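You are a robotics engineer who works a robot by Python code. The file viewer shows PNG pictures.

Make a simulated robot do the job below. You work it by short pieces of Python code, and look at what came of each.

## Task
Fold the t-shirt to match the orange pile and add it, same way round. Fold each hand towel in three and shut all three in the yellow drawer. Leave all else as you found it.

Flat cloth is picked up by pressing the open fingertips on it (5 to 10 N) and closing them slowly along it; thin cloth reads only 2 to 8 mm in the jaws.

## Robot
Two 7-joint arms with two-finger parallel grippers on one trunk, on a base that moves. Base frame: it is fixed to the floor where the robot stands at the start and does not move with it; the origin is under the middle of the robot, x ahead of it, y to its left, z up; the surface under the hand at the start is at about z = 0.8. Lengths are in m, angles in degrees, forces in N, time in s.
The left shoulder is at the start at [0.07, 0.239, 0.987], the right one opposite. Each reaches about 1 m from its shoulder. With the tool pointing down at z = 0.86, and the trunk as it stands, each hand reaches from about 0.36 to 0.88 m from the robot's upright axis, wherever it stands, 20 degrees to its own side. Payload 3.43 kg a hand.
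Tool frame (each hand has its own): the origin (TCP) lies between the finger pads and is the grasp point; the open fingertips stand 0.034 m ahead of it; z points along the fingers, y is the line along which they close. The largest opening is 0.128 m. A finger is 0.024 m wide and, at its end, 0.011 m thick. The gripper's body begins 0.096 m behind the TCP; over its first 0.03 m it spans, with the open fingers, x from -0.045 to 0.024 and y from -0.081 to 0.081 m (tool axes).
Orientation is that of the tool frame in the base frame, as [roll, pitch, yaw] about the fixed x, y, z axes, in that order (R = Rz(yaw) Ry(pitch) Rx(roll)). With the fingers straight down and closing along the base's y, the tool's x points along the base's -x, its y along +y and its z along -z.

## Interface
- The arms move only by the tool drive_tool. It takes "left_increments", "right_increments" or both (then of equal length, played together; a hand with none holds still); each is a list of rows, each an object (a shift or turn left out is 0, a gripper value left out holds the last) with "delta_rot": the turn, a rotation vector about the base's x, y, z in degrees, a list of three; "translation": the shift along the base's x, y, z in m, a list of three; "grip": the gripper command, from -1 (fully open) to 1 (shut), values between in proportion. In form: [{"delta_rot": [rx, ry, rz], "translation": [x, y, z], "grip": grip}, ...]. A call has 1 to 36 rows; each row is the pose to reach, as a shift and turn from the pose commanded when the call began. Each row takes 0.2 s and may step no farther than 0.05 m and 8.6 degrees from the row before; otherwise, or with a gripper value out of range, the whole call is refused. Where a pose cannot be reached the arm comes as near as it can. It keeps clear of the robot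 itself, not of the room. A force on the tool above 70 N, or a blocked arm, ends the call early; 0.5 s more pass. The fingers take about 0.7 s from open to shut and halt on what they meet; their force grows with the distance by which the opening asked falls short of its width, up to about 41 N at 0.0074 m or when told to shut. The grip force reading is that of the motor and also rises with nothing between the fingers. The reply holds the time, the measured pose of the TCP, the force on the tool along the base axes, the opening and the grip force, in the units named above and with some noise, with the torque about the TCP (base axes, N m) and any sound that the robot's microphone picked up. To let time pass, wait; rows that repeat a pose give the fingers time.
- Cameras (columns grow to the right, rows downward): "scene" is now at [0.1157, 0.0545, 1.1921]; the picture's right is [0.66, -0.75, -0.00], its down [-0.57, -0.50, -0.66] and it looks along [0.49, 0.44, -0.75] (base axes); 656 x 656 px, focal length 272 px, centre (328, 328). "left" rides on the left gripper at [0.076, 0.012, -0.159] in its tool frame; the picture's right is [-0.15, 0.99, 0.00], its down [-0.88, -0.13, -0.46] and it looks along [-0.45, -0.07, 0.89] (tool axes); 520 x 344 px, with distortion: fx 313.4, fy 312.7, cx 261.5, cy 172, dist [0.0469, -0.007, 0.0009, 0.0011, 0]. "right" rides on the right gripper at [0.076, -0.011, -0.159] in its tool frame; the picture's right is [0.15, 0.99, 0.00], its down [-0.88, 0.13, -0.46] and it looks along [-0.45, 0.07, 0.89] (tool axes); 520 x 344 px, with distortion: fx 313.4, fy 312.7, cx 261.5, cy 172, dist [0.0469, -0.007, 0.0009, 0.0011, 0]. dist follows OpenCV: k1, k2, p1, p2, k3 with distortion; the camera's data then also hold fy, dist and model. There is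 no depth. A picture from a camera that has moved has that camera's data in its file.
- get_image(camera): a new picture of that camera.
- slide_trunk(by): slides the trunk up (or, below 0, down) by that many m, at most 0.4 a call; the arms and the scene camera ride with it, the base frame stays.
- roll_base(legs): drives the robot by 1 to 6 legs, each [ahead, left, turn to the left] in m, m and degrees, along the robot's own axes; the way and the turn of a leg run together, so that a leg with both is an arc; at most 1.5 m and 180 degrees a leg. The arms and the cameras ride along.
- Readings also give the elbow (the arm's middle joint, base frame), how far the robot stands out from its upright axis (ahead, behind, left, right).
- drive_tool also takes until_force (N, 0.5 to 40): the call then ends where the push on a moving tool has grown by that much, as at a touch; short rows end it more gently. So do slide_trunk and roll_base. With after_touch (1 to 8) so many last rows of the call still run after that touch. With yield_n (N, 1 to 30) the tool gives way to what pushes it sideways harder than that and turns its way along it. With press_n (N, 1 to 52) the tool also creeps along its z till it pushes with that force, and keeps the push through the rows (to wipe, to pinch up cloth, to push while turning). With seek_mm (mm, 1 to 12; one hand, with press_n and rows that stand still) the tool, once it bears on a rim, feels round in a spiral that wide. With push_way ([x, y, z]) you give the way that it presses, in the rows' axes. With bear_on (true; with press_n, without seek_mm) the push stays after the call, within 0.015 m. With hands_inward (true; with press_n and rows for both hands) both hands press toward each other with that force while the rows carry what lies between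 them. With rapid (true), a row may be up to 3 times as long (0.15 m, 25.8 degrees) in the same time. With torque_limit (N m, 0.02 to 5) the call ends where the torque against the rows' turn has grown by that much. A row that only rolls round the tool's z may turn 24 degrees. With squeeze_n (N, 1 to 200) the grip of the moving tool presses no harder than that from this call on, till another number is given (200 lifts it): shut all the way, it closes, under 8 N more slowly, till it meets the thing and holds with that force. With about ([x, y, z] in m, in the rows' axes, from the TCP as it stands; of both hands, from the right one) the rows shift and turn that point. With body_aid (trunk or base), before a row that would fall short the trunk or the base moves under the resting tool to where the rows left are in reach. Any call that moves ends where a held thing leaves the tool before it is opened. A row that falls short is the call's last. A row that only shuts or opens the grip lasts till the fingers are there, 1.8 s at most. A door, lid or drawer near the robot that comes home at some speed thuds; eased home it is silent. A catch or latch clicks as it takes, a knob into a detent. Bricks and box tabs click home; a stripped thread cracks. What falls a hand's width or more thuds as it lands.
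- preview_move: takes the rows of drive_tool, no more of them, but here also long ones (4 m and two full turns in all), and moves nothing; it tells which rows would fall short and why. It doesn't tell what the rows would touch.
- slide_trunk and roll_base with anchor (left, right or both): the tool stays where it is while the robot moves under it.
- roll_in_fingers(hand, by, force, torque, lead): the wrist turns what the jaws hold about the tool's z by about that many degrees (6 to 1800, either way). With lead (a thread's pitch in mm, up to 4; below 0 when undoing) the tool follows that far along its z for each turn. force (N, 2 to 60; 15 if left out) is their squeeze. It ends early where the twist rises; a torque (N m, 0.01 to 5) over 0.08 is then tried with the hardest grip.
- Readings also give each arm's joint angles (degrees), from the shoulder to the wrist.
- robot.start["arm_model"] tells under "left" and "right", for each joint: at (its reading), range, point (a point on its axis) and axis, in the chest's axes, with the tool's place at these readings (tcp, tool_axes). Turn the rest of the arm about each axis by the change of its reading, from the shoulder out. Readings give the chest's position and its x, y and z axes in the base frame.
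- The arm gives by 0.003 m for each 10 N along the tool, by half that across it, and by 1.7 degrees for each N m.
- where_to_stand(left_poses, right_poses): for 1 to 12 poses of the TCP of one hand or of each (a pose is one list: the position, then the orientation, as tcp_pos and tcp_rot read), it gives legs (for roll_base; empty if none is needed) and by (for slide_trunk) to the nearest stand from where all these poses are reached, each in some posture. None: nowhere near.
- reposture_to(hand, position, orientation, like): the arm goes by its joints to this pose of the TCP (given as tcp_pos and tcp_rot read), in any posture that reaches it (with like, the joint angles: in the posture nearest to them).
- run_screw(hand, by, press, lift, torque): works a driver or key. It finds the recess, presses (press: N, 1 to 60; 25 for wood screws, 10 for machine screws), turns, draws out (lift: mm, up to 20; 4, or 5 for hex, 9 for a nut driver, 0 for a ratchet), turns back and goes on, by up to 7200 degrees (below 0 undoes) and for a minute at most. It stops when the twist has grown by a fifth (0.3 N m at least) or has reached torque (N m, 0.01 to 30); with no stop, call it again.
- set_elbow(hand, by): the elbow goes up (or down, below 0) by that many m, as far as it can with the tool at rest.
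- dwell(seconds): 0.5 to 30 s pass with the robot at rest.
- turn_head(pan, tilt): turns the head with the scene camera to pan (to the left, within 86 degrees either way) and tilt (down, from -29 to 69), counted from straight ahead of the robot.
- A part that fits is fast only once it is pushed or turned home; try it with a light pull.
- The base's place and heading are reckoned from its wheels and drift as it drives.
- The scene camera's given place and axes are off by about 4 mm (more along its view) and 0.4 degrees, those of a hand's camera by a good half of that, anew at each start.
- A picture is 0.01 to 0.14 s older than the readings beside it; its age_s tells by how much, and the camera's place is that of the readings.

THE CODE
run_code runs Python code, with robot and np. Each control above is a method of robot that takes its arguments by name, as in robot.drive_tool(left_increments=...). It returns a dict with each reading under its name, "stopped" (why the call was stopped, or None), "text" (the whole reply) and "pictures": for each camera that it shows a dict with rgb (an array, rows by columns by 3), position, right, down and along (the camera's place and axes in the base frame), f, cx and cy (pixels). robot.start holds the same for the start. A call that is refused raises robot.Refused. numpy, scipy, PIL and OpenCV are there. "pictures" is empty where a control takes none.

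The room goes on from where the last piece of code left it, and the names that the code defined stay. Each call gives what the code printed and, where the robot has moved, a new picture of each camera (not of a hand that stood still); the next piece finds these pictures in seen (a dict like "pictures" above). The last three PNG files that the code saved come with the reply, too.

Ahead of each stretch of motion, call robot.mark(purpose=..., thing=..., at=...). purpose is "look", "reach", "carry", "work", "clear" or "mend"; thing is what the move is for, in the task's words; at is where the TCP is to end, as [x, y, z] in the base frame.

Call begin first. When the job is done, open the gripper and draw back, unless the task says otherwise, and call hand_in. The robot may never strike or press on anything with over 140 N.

Request:
begin()

```text
The code runs in /workdir/runs/start0.
clock: 0.0
left_tcp_pos: [0.331, 0.5034, 0.8879]
left_tcp_rot: [-180.0, -0.1, 180.0]
left_wrist_force: [0.0, 0.0, 0.0]
left_ft_torque: [0.0, 0.0, 0.0]
left_width: 0.1279
left_finger_force: 0.1
left_joint angles: [102.6, -8.6, 75.3, 129.8, -110.1, -94.5, -123.6]
left_elbow: [0.486, 0.207, 1.089]
right_tcp_pos: [0.5986, 0.0633, 0.9081]
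right_tcp_rot: [-179.9, 0.0, -179.8]
right_wrist_force: [0.0, 0.0, 0.0]
right_ft_torque: [0.0, 0.0, 0.0]
right_width: 0.1279
right_finger_force: 0.1
right_joint angles: [105.1, 6.3, -87.2, 81.4, -76.0, 96.5, -103.9]
right_elbow: [0.484, -0.254, 1.101]
trunk travel left (down, up): [-0.468, 0.472]
robot x, y, heading: [0.0001, 0.0003, -0.1]
stands out: [0.65, 0.3, 0.58, 0.32]
chest position: [0.0043, 0.0009, 0.9871]
chest axes: [[1.0, 0.0, -0.0044], [0.0, 1.0, -0.0009], [0.0044, 0.0009, 1.0]]
head pan, tilt: [41.4, 48.6]
at 0 s; pictures: scene, right, left
```

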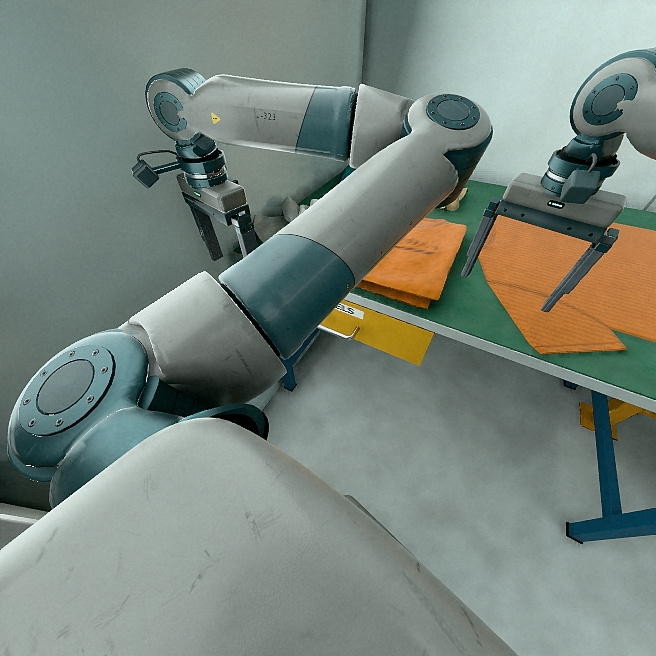

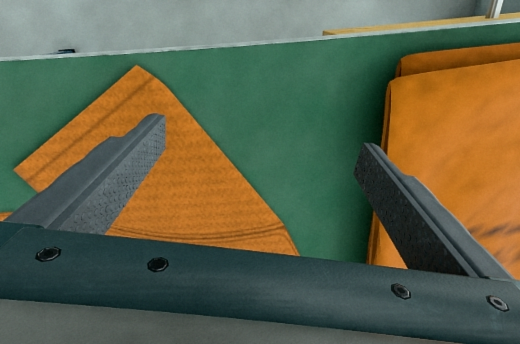

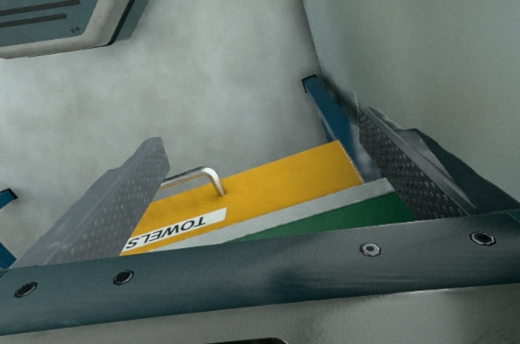

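```python
import json
from PIL import Image
print({k:v for k,v in robot.start.items() if k not in ('pictures','text')})
for c,p in robot.start['pictures'].items():
    print(c,{k:v for k,v in p.items() if k!='rgb'})
robot.mark(purpose="look", thing="table", at=[0.6,0.06,0.91])
r=robot.turn_head(pan=0,tilt=45)
print(r['text'])
p=robot.get_image(camera='scene')
print(p.keys())
```

```text
{'stopped': None, 'clock': 0.0, 'left_tcp_pos': [0.331, 0.5034, 0.8879], 'left_tcp_rot': [-180.0, -0.1, 180.0], 'left_wrist_force': [0.0, 0.0, 0.0], 'left_ft_torque': [0.0, 0.0, 0.0], 'left_width': 0.1279, 'left_finger_force': 0.1, 'left_joint angles': [102.6, -8.6, 75.3, 129.8, -110.1, -94.5, -123.6], 'left_elbow': [0.486, 0.207, 1.089], 'right_tcp_pos': [0.5986, 0.0633, 0.9081], 'right_tcp_rot': [-179.9, 0.0, -179.8], 'right_wrist_force': [0.0, 0.0, 0.0], 'right_ft_torque': [0.0, 0.0, 0.0], 'right_width': 0.1279, 'right_finger_force': 0.1, 'right_joint angles': [105.1, 6.3, -87.2, 81.4, -76.0, 96.5, -103.9], 'right_elbow': [0.484, -0.254, 1.101], 'trunk travel left (down, up)': [-0.468, 0.472], 'robot x, y, heading': [0.0001, 0.0003, -0.1], 'stands out': [0.65, 0.3, 0.58, 0.32], 'chest position': [0.0043, 0.0009, 0.9871], 'chest axes': [[1.0, 0.0, -0.0044], [0.0, 1.0, -0.0009], [0.0044, 0.0009, 1.0]], 'head pan, tilt': [41.4, 48.6], 'arm_model': {'left': {'at': [102.61, -8.57, 75.28, 129.77, -110.07, -94.49, -123.61], 'range': [[-66.0, 170.0], [-23.0, 147.0], [-147.0, 147.0], [2.0, 144.0], [-164.0, 164.0], [-115.0, 115.0], [-172.0, 172.0]], 'point': [[0.0657, 0.1624, 0.0008], [0.0657, 0.2385, 0.0009], [0.1896, 0.2194, 0.0291], [0.4814, 0.2058, 0.1043], [0.4479, 0.3115, 0.1237], [0.3215, 0.5016, 0.1409], [0.3219, 0.5016, 0.0859]], 'axis': [[0.0, -1.0, -0.0009], [-0.2226, -0.0009, 0.9749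], [-0.964, 0.1492, -0.22], [-0.2522, -0.2521, 0.9342], [0.5522, -0.8303, -0.075], [0.833, 0.5533, 0.0068], [-0.0075, -0.0011, 1.0]], 'slides': [False, False, False, False, False, False, False], 'tcp': [0.3233, 0.5018, -0.0951], 'tool_axes': [[-1.0, 0.0004, -0.0075], [0.0004, 1.0, 0.0011], [0.0075, 0.0011, -1.0]]}, 'right': {'at': [105.07, 6.28, -87.15, 81.43, -76.01, 96.55, -103.86], 'range': [[-66.0, 170.0], [-23.0, 147.0], [-147.0, 147.0], [2.0, 144.0], [-164.0, 164.0], [-115.0, 115.0], [-172.0, 172.0]], 'point': [[0.0657, -0.1642, 0.0005], [0.0657, -0.2403, 0.0004], [0.1889, -0.2544, 0.0342], [0.4794, -0.2549, 0.1154], [0.5351, -0.1593, 0.136], [0.5887, 0.0617, 0.1626], [0.5891, 0.0617, 0.1076]], 'axis': [[0.0, -1.0, -0.0009], [0.2642, 0.0009, -0.9645], [0.9587, -0.1096, 0.2626], [-0.2691, -0.0503, 0.9618], [0.234, 0.9653, 0.116], [-0.9716, 0.2365, -0.0082], [0.0084, 0.0, -1.0]], 'slides': [False, False, False, False, False, False, False], 'tcp': [0.5907, 0.0617, -0.0734], 'tool_axes': [[-1.0, -0.003, -0.0084], [-0.003, 1.0, -0.0001], [0.0084, 0.0, -1.0]]}}}
scene {'position': array([0.1157, 0.0545, 1.1921]), 'right': array([ 0.6616, -0.7498, -0.0022]), 'down': array([-0.5657, -0.4972, -0.6579]), 'along': array([ 0.4922,  0.4365, -0.7531]), 'f': 272.2, 'cx': 328.0, 'cy': 328.0, 'age_s': 0.041}
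right {'position': array([0.5218, 0.0514, 1.0678]), 'right': array([-0.1497,  0.9887, -0.0013]), 'down': array([0.8804, 0.1339, 0.4551]), 'along': array([ 0.4501,  0.0669, -0.8905]), 'f': 313.4, 'cx': 261.5, 'cy': 172.0, 'fy': 312.7, 'dist': array([ 0.0469, -0.007 ,  0.0009,  0.0011,  0.    ]), 'model': 'radial', 'age_s': 0.028}
left {'position': array([0.255 , 0.5144, 1.0466]), 'right': array([ 1.464e-01,  9.893e-01, -4.000e-04]), 'down': array([ 0.8812, -0.1302,  0.4544]), 'along': array([ 0.4495, -0.0669, -0.8908]), 'f': 313.4, 'cx': 261.5, 'cy': 172.0, 'fy': 312.7, 'dist': array([ 0.0469, -0.007 ,  0.0009,  0.0011,  0.    ]), 'model': 'radial', 'age_s': 0.054}
clock: 1.5
left_tcp_pos: [0.3313, 0.5036, 0.8878]
left_tcp_rot: [-179.9, -0.1, 180.0]
left_wrist_force: [-0.2, 0.0, -0.2]
left_ft_torque: [-0.01, -0.03, 0.0]
left_width: 0.1279
left_finger_force: 0.0
left_joint angles: [102.6, -8.5, 75.3, 129.7, -110.1, -94.5, -123.5]
left_elbow: [0.486, 0.207, 1.089]
right_tcp_pos: [0.5989, 0.0636, 0.9081]
right_tcp_rot: [-179.8, -0.1, -179.8]
right_wrist_force: [-0.1, 0.0, -0.1]
right_ft_torque: [0.01, -0.02, 0.0]
right_width: 0.1279
right_finger_force: 0.1
right_joint angles: [105.1, 6.2, -87.2, 81.3, -76.0, 96.6, -103.9]
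right_elbow: [0.484, -0.253, 1.101]
trunk travel left (down, up): [-0.468, 0.472]
robot x, y, heading: [0.0001, 0.0003, -0.1]
stands out: [0.65, 0.3, 0.58, 0.32]
chest position: [0.0043, 0.0009, 0.9871]
chest axes: [[1.0, 0.0, -0.0044], [0.0, 1.0, -0.0009], [0.0044, 0.0009, 1.0]]
head pan, tilt: [0.1, 44.9]
dict_keys(['stopped', 'text', 'taken', 'pictures'])
at 1 s; pictures: scene
```

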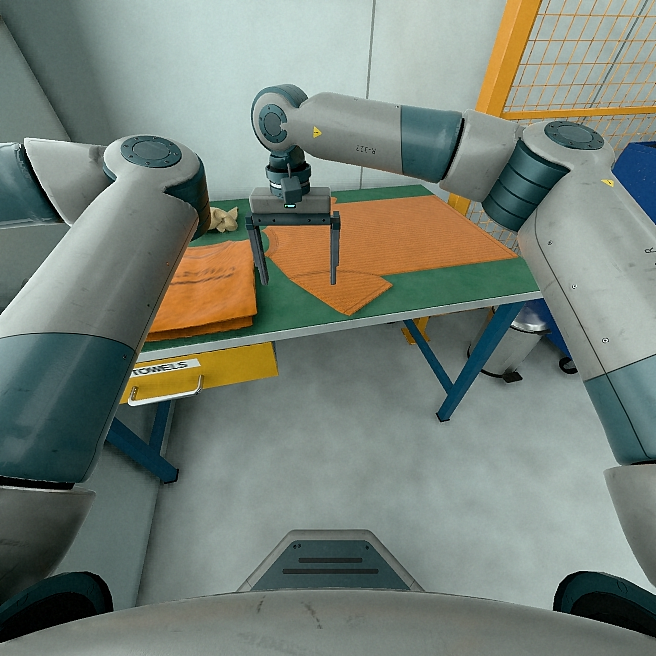

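```python
import cv2, os
from scipy.spatial.transform import Rotation as Rot
def grab(cam='scene'):
    return robot.get_image(camera=cam)['pictures'][cam]
def save(p,name,scale=1,crop=None):
    a=p['rgb'] if isinstance(p,dict) else p
    im=Image.fromarray(np.asarray(a).astype(np.uint8))
    if crop: im=im.crop(crop)
    if scale!=1: im=im.resize((int(im.width*scale),int(im.height*scale)),Image.LANCZOS)
    im.save(name)
def ray(p,u,v):
    if 'dist' in p:
        K=np.array([[p['f'],0,p['cx']],[0,p['fy'],p['cy']],[0,0,1]])
        x,y=cv2.undistortPoints(np.array([[[u,v]]],float),K,np.array(p['dist']))[0,0]
    else:
        x,y=(u-p['cx'])/p['f'],(v-p['cy'])/p['f']
    d=np.array(p['along'])+x*np.array(p['right'])+y*np.array(p['down'])
    return np.array(p['position']),d/np.linalg.norm(d)
def onz(p,u,v,z):
    o,d=ray(p,u,v); return o+d*(z-o[2])/d[2]
def proj(p,P):
    P=np.atleast_2d(np.array(P,float))-np.array(p['position'])
    X=P@np.array(p['right']);Y=P@np.array(p['down']);Z=P@np.array(p['along'])
    x=X/Z;y=Y/Z
    if 'dist' in p:
        k1,k2,p1,p2,k3=p['dist'];r2=x*x+y*y;s=1+k1*r2+k2*r2*r2+k3*r2**3
        x,y=x*s+2*p1*x*y+p2*(r2+2*x*x), y*s+p1*(r2+2*y*y)+2*p2*x*y
        u=p['cx']+p['f']*x; v=p['cy']+p['fy']*y
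    else:
        u=p['cx']+p['f']*x; v=p['cy']+p['f']*y
    u=np.where(Z>0,u,-1e4)
    return np.stack([u,v],1)
def tri(obs):
    A=np.zeros((3,3));b=np.zeros(3)
    for p,u,v in obs:
        o,d=ray(p,u,v);M=np.eye(3)-np.outer(d,d);A+=M;b+=M@o
    X=np.linalg.solve(A,b)
    return X,[np.round(proj(p,X)[0]-[u,v],1) for p,u,v in obs]
np.set_printoptions(precision=4,suppress=True,linewidth=160)
S0=robot.start['pictures']['scene'];R0=robot.start['pictures']['right'];L0=robot.start['pictures']['left']
S1=grab()
r=robot.turn_head(pan=-65,tilt=25)
S2=grab()
save(S1,'s1.png',2)
save(S2,'s2.png',2)
```

```text
at 3 s; pictures: scene, s1.png, s2.png
```

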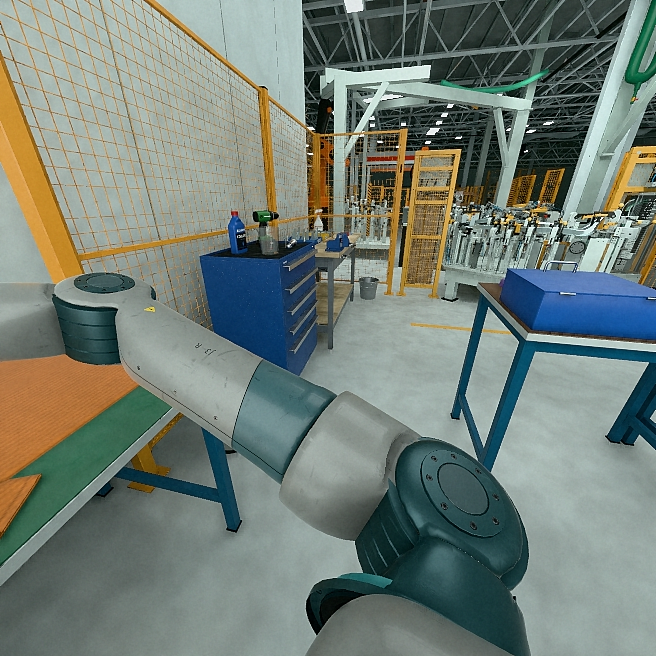

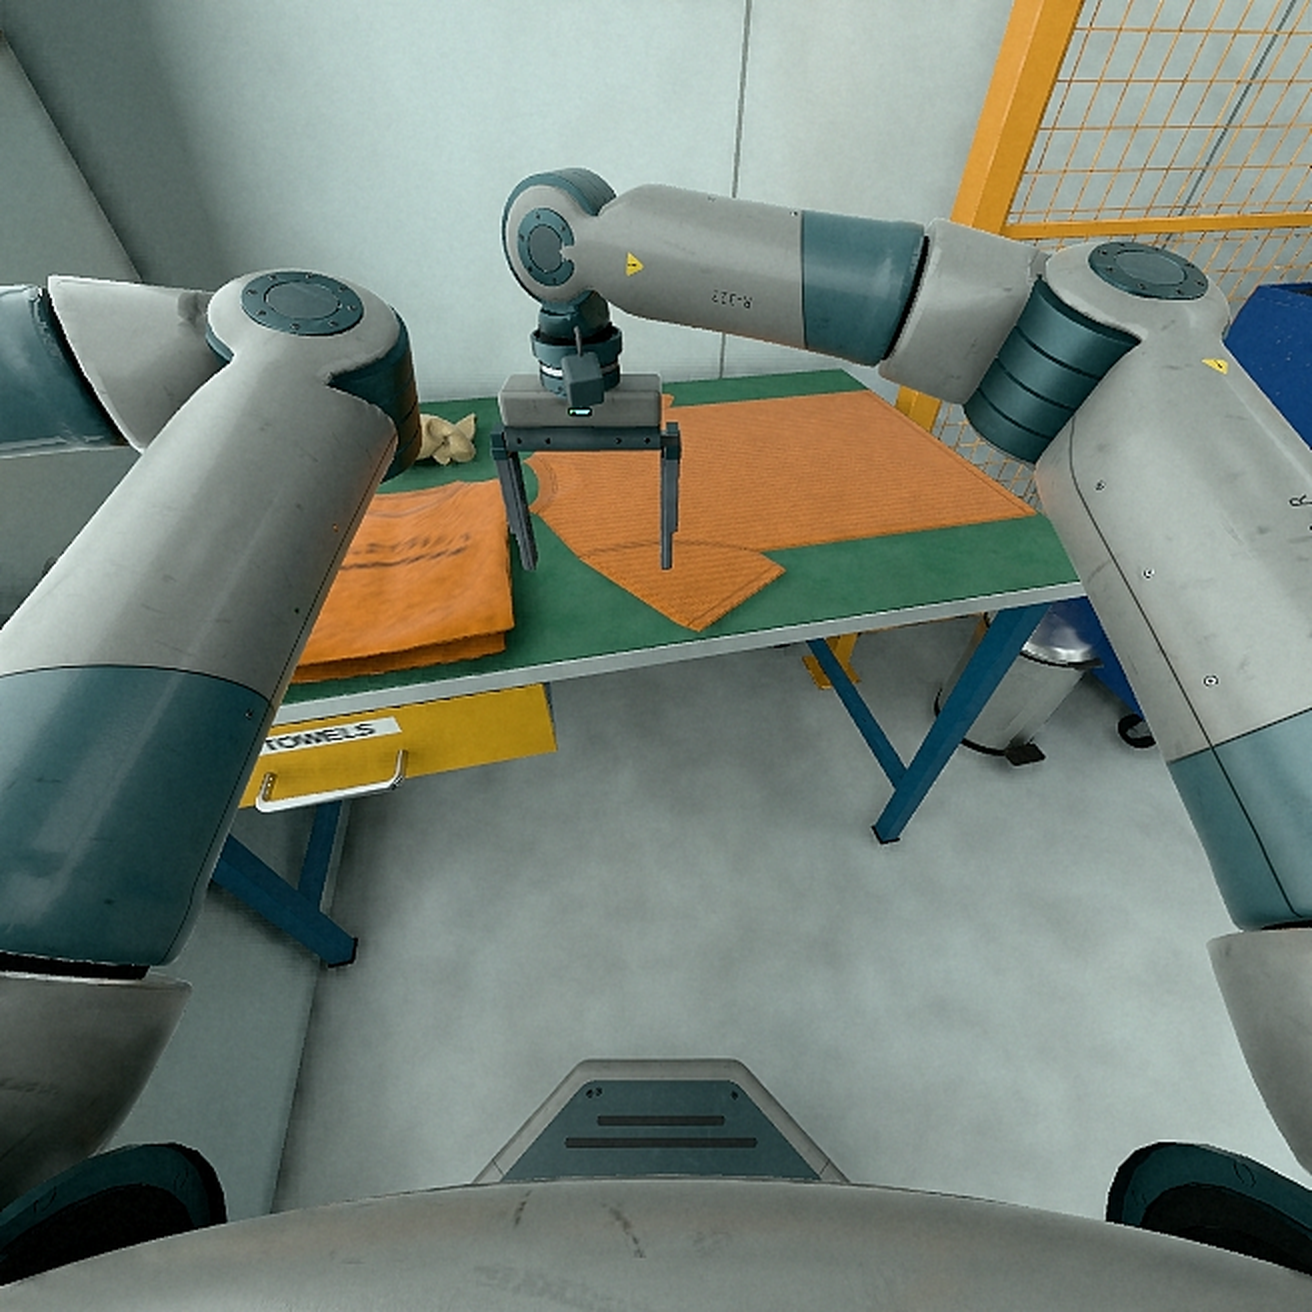

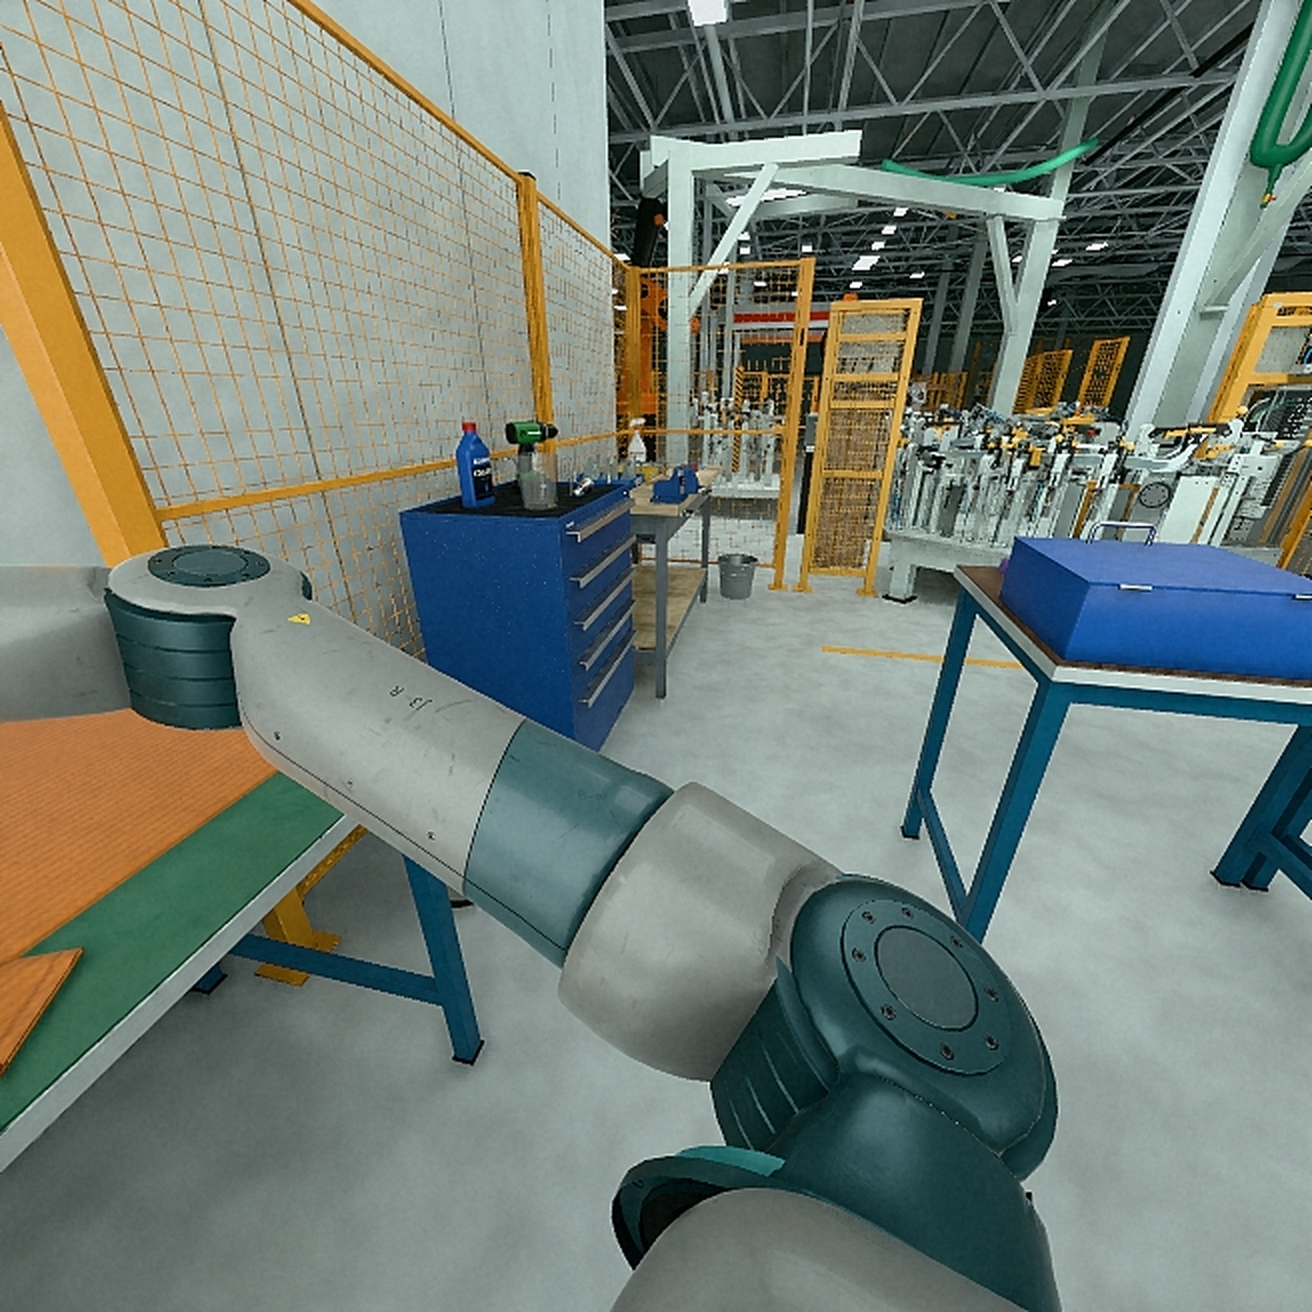

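```python
save(S0,'a.png',4,(220,150,520,400))
save(S1,'b.png',5,(130,170,400,350))
save(S2,'c.png',6,(460,230,656,380))
```

```text
at 3 s; pictures: a.png, b.png, c.png
```

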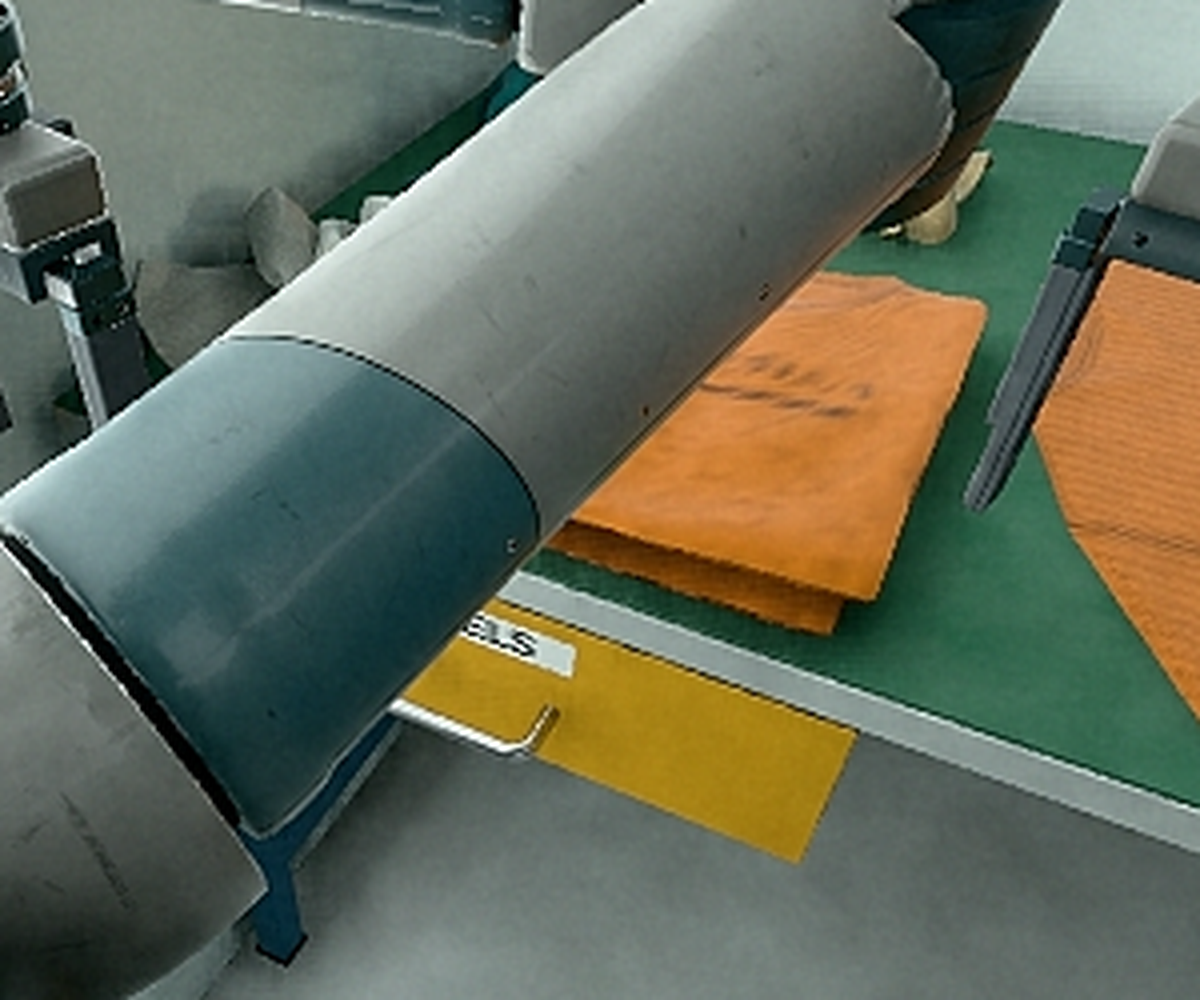

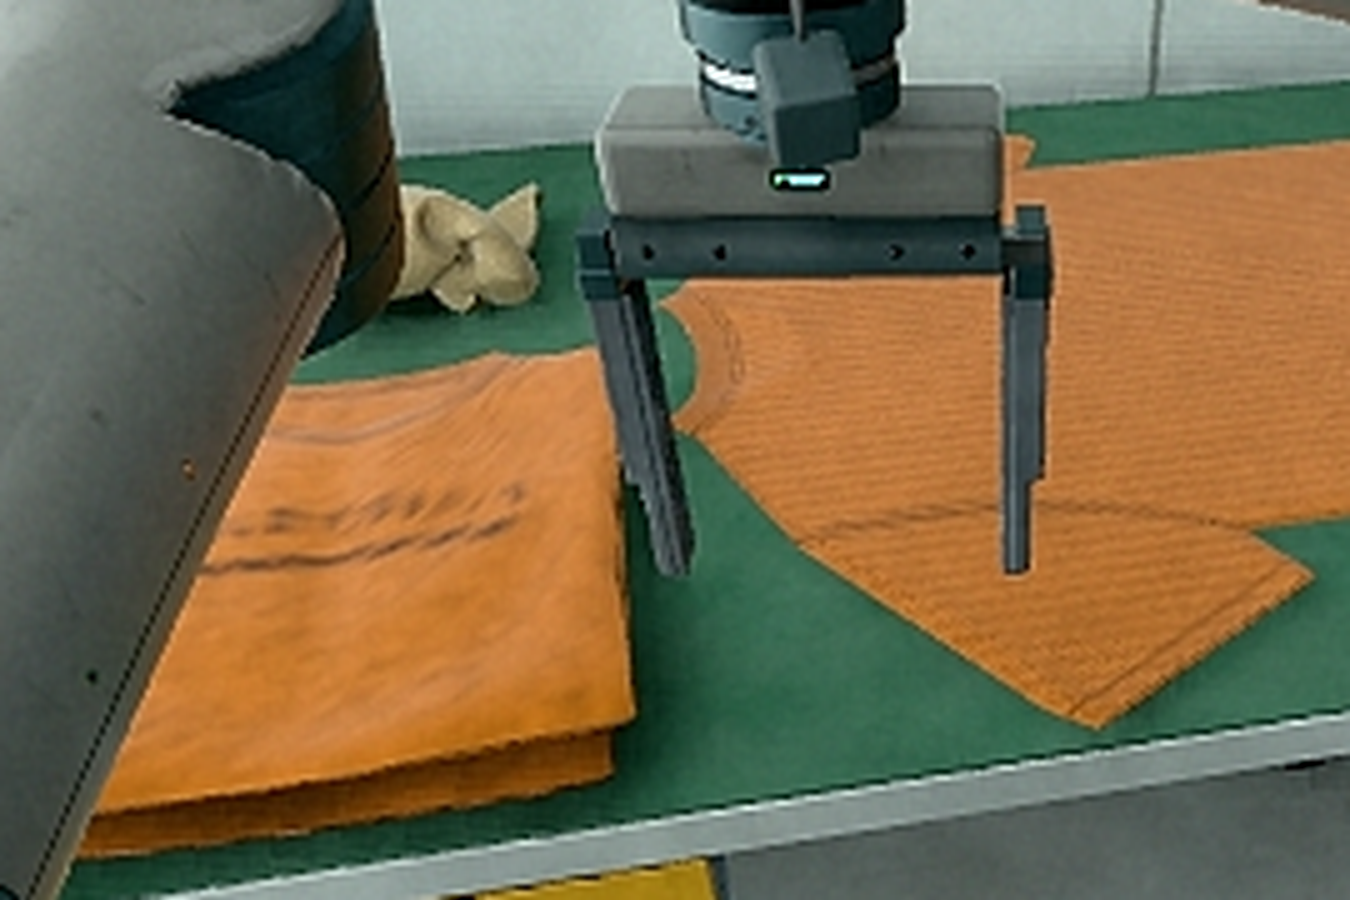

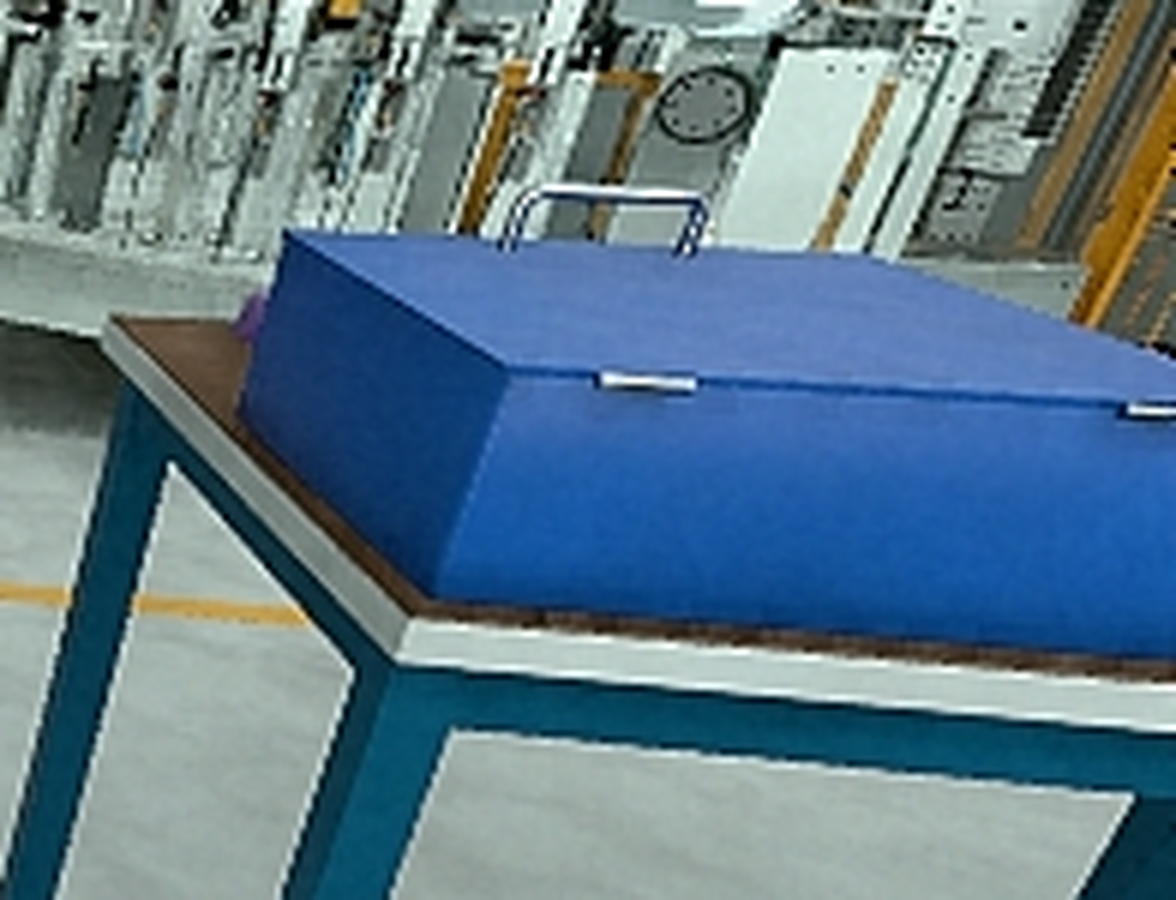

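```python
for n,(u,v) in dict(edge1=(140,353),edge2=(540,291),back1=(210,201),back2=(420,184),sleeve1=(349,315),sleeve2=(393,284),armpit=(381,276),hemN=(518,257),hemF=(436,195),neckN=(267,256),shoulderN=(290,279),pileNR=(253,326),pileFR=(249,240),rag=(222,228)).items():
    print(n,onz(S1,u,v,0.8))
print('floor',onz(S1,443,420,0),onz(S1,171,482,0),onz(S1,157,512,0),onz(S1,137,600,0))
print(tri([(S1,349,315),(R0,137,65),(S0,541,353)]))
print(tri([(S1,393,284),(R0,14,168),(S0,626,349)]))
print(tri([(S1,278,375),(S0,420,365)]))
print('side table legs',onz(S2,455,418,0),onz(S2,485,475,0),onz(S2,612,443,0))
print('corner',onz(S2,528,334,0.8),onz(S2,478,283,0.8))
def topview(p,z=0.8,x=(0.3,1.5),y=(-0.9,0.9),s=700):
    W=int((y[1]-y[0])*s);H=int((x[1]-x[0])*s)
    Y,X=np.meshgrid(y[1]-np.arange(W)/s,x[1]-np.arange(H)/s)
    uv=proj(p,np.stack([X.ravel(),Y.ravel(),np.full(X.size,z)],1)).reshape(H,W,2).astype(np.float32)
    im=cv2.remap(np.ascontiguousarray(p['rgb']),uv[...,0],uv[...,1],cv2.INTER_CUBIC)
    for xx in np.arange(np.ceil(x[0]*10)/10,x[1],0.1):
        r_=int((x[1]-xx)*s);cv2.line(im,(0,r_),(12,r_),(255,255,0),1);cv2.putText(im,'%.1f'%xx,(14,r_+4),0,0.4,(255,255,0),1)
        for yy in np.arange(np.ceil(y[0]*10)/10,y[1],0.1):
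            cv2.circle(im,(int((y[1]-yy)*s),r_),1,(255,255,255),-1)
    for yy in np.arange(np.ceil(y[0]*10)/10,y[1],0.1):
        c_=int((y[1]-yy)*s);cv2.putText(im,'%.1f'%yy,(c_-12,12),0,0.4,(255,255,0),1)
    return im
save(topview(S1),'a.png');save(topview(S0),'b.png')
```

```text
edge1 [0.4668 0.3558 0.8   ]
edge2 [ 0.6595 -0.5037  0.8   ]
back1 [1.2194 0.4548 0.8   ]
back2 [ 1.4168 -0.397   0.8   ]
sleeve1 [ 0.5737 -0.0439  0.8   ]
sleeve2 [ 0.6866 -0.1579  0.8   ]
armpit [ 0.7207 -0.133   0.8   ]
hemN [ 0.8137 -0.5269  0.8   ]
hemF [ 1.286  -0.4301  0.8   ]
neckN [0.817  0.1721 0.8   ]
shoulderN [0.707  0.0969 0.8   ]
pileNR [0.5395 0.1569 0.8   ]
pileFR [0.9095 0.2415 0.8   ]
rag [0.99   0.3455 0.8   ]
floor [ 0.7277 -0.5331  0.    ] [0.4659 0.6237 0.    ] [0.3655 0.6347 0.    ] [ 0.1347  0.5944 -0.    ]
(array([ 0.576 , -0.0423,  0.7992]), [array([-0.8, -0.5]), array([1. , 0.2]), array([1.3, 1.2])])
(array([ 0.6867, -0.1552,  0.8003]), [array([-1.1, -0.1]), array([ 2.2, -0.4]), array([3. , 0.9])])
(array([0.5526, 0.1325, 0.6114]), [array([-0.5, -1. ]), array([-0.1,  1.1])])
side table legs [-0.0774 -1.6057  0.    ] [-0.2281 -1.2445  0.    ] [-0.8868 -1.7732  0.    ]
corner [-0.1852 -1.1801  0.8   ] [-0.0424 -1.8513  0.8   ]
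at 3 s; pictures: a.png, b.png
```

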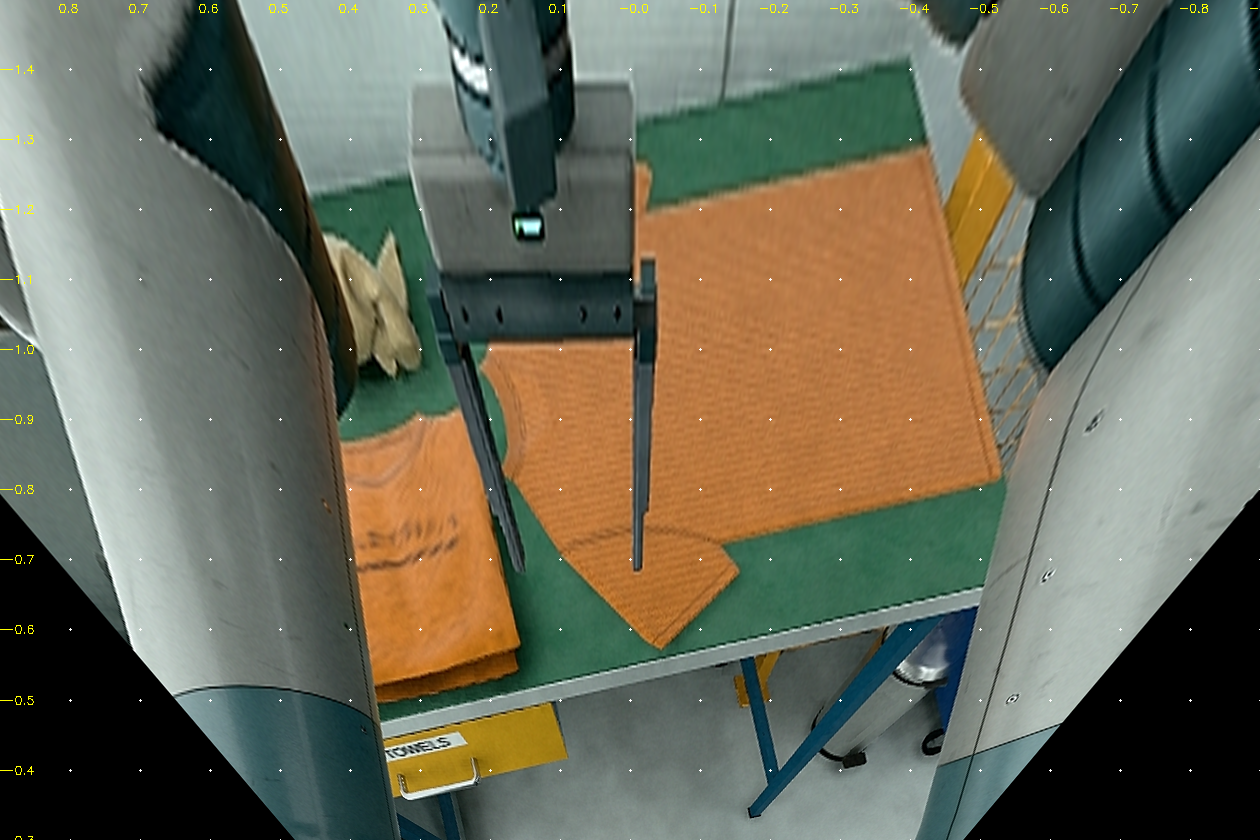

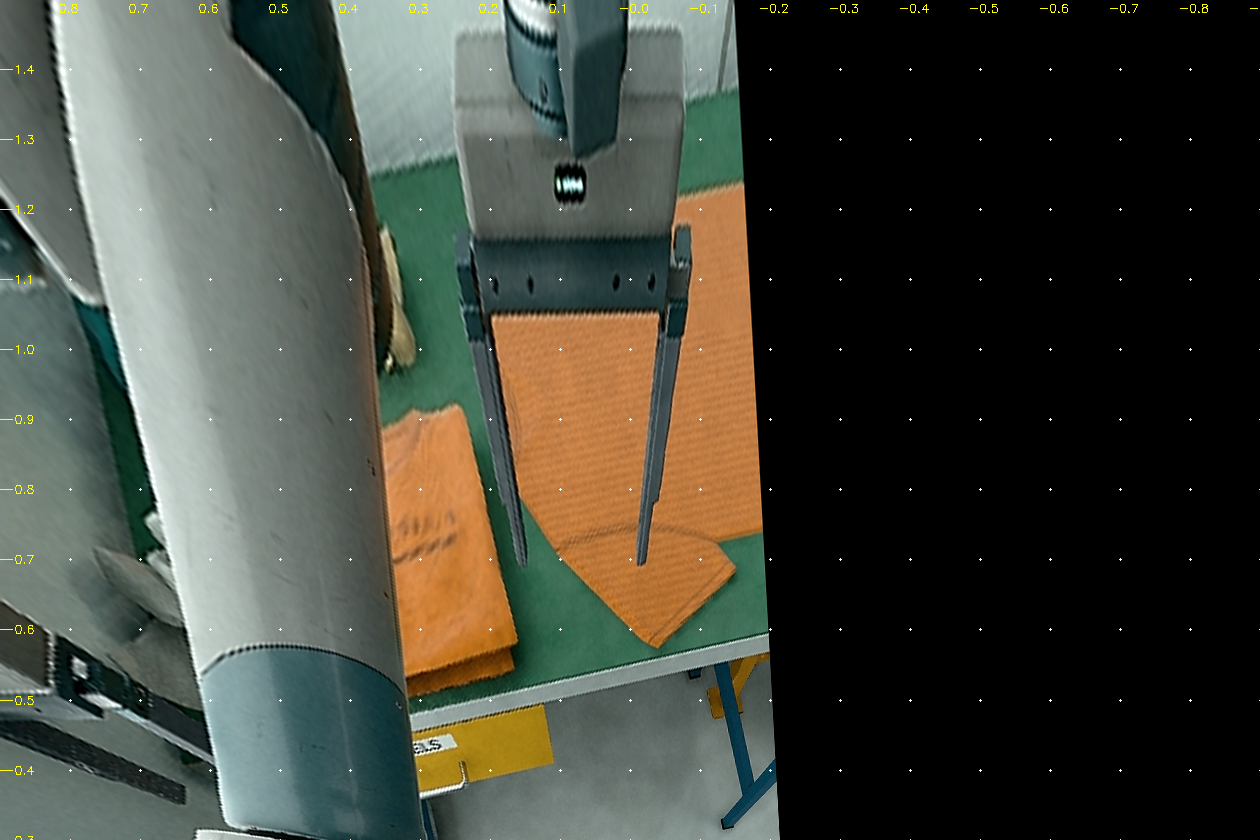

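```python
AM=robot.start['arm_model']
def rv(ax,ang):
    ax=np.array(ax,float);ax=ax/np.linalg.norm(ax)
    K=np.array([[0,-ax[2],ax[1]],[ax[2],0,-ax[0]],[-ax[1],ax[0],0]])
    return np.eye(3)+np.sin(ang)*K+(1-np.cos(ang))*K@K
def fk(h,q):
    m=AM[h];R=np.eye(3);t=np.zeros(3);pts=[];axs=[]
    for i in range(7):
        p=np.array(m['point'][i]);pts.append(R@p+t);axs.append(R@np.array(m['axis'][i]))
        Ri=rv(m['axis'][i],np.radians(q[i]-m['at'][i]))
        t=R@(p-Ri@p)+t;R=R@Ri
    return R@np.array(m['tcp'])+t,R@np.array(m['tool_axes']).T,np.array(pts),np.array(axs)
from scipy.optimize import least_squares
def ik(h,P,Rm,q0,w=0.002):
    lo=np.array(AM[h]['range'])[:,0]+2;hi=np.array(AM[h]['range'])[:,1]-2
    q0=np.clip(np.array(q0,float),lo+.1,hi-.1)
    def f(q):
        p,R,_,_=fk(h,q)
        return np.r_[(p-P)*10,Rot.from_matrix(Rm.T@R).as_rotvec()*2,w*np.radians(q-q0)*10]
    s=least_squares(f,q0,bounds=(lo,hi))
    return s.x,np.linalg.norm(s.fun[:3])/10,np.degrees(np.linalg.norm(s.fun[3:6])/2)
for h in ('left','right'):
    p,R,pts,ax=fk(h,[0,0,0,2,0,0,0]);print(h,p,'\n',R,'\n',pts)
Rd=Rot.from_euler('xyz',[180,0,180],degrees=True).as_matrix()
for h,s in (('left',1),('right',-1)):
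  for P in ([0.5,0.3*s,-0.35],[0.45,0.35*s,-0.3],[0.6,0.25*s,-0.4]):
    for q0 in ([40,40,0,90,0,0,0],[40,40,-30,90,-90,-70,-90],[40,40,30,90,90,70,90],[40,40,30,90,-90,70,-90]):
        q,e,er=ik(h,np.array(P),Rd,q0);print(h,P,np.round(q),round(e,4),round(er,1),fk(h,q)[2][3])
```

```text
left [ 0.0901  0.2395 -1.0009] 
 [[-0.9993  0.0002  0.0394]
 [ 0.0002  1.      0.0008]
 [-0.0394  0.0008 -0.9993]] 
 [[ 0.0657  0.1624  0.0008]
 [ 0.0657  0.2385  0.0009]
 [ 0.0662  0.2387 -0.1276]
 [ 0.1001  0.2389 -0.4274]
 [ 0.0717  0.2391 -0.5363]
 [ 0.0808  0.2392 -0.765 ]
 [ 0.0829  0.2393 -0.82  ]]
right [ 0.0902 -0.2393 -1.0013] 
 [[-0.9993  0.0001  0.0393]
 [ 0.0001  1.      0.0009]
 [-0.0393  0.0009 -0.9993]] 
 [[ 0.0657 -0.1642  0.0005]
 [ 0.0657 -0.2403  0.0004]
 [ 0.0663 -0.2402 -0.1281]
 [ 0.1002 -0.2398 -0.4278]
 [ 0.0718 -0.2397 -0.5367]
 [ 0.0808 -0.2395 -0.7655]
 [ 0.083  -0.2395 -0.8205]]
left [0.5, 0.3, -0.35] [  38.   45.  -38.  119.   63. -113.   51.] 0.0 0.0 [ 0.2804  0.5287 -0.232 ]
left [0.5, 0.3, -0.35] [  23.  -21.   23.  122.  -38. -113.  -42.] 0.0422 17.7 [ 0.2511  0.0973 -0.36  ]
left [0.5, 0.3, -0.35] [ 23. -21.  23. 122. 142. 113. 138.] 0.0422 17.7 [ 0.251   0.0973 -0.3601]
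left [0.5, 0.3, -0.35] [  38.   45.  -38.  119. -117.  113. -129.] 0.0 0.0 [ 0.2804  0.5288 -0.232 ]
left [0.45, 0.35, -0.3] [  39.   58.  -37.  127.   74. -110.   55.] 0.0 0.0 [ 0.2392  0.5928 -0.1692]
left [0.45, 0.35, -0.3] [  71.  -21.   81.  121.  -78. -113.  -97.] 0.0488 12.2 [ 0.4577  0.1152 -0.1243]
left [0.45, 0.35, -0.3] [ 32. -21.  35. 126. 127. 113. 116.] 0.0666 20.0 [ 0.308   0.1029 -0.327 ]
left [0.45, 0.35, -0.3] [  36.   56.  -32.  127. -107.  113. -126.] 0.0 0.0 [ 0.2388  0.584  -0.1869]
left [0.6, 0.25, -0.4] [  40.   29.  -36.   97.   47. -113.   38.] 0.0 0.0 [ 0.3347  0.428  -0.2753]
left [0.6, 0.25, -0.4] [  34.  -21.   26.   97.  -36. -113.  -32.] 0.0196 5.3 [ 0.3201  0.0988 -0.3159]
left [0.6, 0.25, -0.4] [ 34. -21.  26.  97. 144. 113. 148.] 0.0196 5.3 [ 0.32    0.0988 -0.3159]
left [0.6, 0.25, -0.4] [  44.   33.  -44.   97. -127.  108. -137.] 0.0 0.0 [ 0.3423  0.4521 -0.2489]
right [0.5, -0.3, -0.35] [  38.   45.  -38.  119.   63. -113.   52.] 0.0 0.0 [ 0.2816 -0.53   -0.232 ]
right [0.5, -0.3, -0.35] [  23.  -21.   23.  122.  -38. -113.  -42.] 0.0422 17.8 [ 0.2499 -0.0982 -0.3607]
right [0.5, -0.3, -0.35] [ 23. -21.  23. 122. 142. 113. 138.] 0.0422 17.8 [ 0.2501 -0.0982 -0.3607]
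right [0.5, -0.3, -0.35] [  38.   45.  -38.  119. -117.  113. -128.] 0.0 0.0 [ 0.2817 -0.5299 -0.232 ]
right [0.45, -0.35, -0.3] [  39.   58.  -37.  128.   74. -110.   55.] 0.0 0.0 [ 0.2406 -0.5935 -0.1705]
right [0.45, -0.35, -0.3] [  30.  -21.   33.  128.  -51. -113.  -62.] 0.0628 21.2 [ 0.296  -0.103  -0.3353]
right [0.45, -0.35, -0.3] [ 30. -21.  33. 128. 129. 113. 118.] 0.063 21.1 [ 0.2965 -0.1031 -0.3349]
right [0.45, -0.35, -0.3] [  37.   56.  -33.  128. -107.  113. -126.] 0.0 0.0 [ 0.2403 -0.5853 -0.187 ]
right [0.6, -0.25, -0.4] [  40.   29.  -36.   97.   47. -113.   38.] 0.0 0.0 [ 0.3355 -0.4294 -0.2753]
right [0.6, -0.25, -0.4] [  34.  -21.   26.   98.  -36. -113.  -31.] 0.0197 5.4 [ 0.3194 -0.0998 -0.3166]
right [0.6, -0.25, -0.4] [ 34. -21.  26.  97. 144. 113. 149.] 0.0197 5.4 [ 0.3194 -0.0998 -0.3165]
right [0.6, -0.25, -0.4] [  44.   33.  -44.   97. -127.  108. -137.] 0.0 0.0 [ 0.3431 -0.4528 -0.2496]
at 3 s; pictures: none, as the robot has not moved
```

```python
def brief(r):
    ks=['stopped','clock','left_tcp_pos','left_tcp_rot','left_wrist_force','left_width','left_joint angles','right_tcp_pos','right_tcp_rot','right_wrist_force','right_width','right_joint angles','robot x, y, heading','chest position']
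    print('; '.join('%s=%s'%(k.replace('_tcp','').replace('_wrist',''),r.get(k)) for k in ks if k in r))
    extra=[l for l in r['text'].split('\n') if l.split(':')[0] not in r and l.strip()]
    if extra: print('   >>',extra)
robot.mark(purpose="look", thing="hand towels", at=[0.6,0.06,1.24])
r=robot.slide_trunk(by=0.33);brief(r)
r=robot.turn_head(pan=-85,tilt=30)
S3=grab()
r=robot.turn_head(pan=22,tilt=52)
S4=grab()
save(S3,'a.png',2);save(S4,'b.png',2)
```

```text
stopped=None; clock=7.8; left_pos=[0.3319, 0.504, 1.2167]; left_rot=[-179.9, -0.2, 180.0]; left_force=[0.3, -0.3, 0.1]; left_width=0.1279; left_joint angles=[102.5, -8.5, 75.3, 129.8, -110.0, -94.5, -123.8]; right_pos=[0.5992, 0.0636, 1.2369]; right_rot=[-179.8, -0.1, -179.8]; right_force=[0.0, -0.5, -0.3]; right_width=0.1279; right_joint angles=[105.0, 6.3, -87.2, 81.6, -76.0, 96.5, -103.7]; robot x, y, heading=[0.0001, 0.0003, -0.1]; chest position=[0.0058, 0.0012, 1.317]
at 11 s; pictures: scene, right, left, a.png, b.png
```

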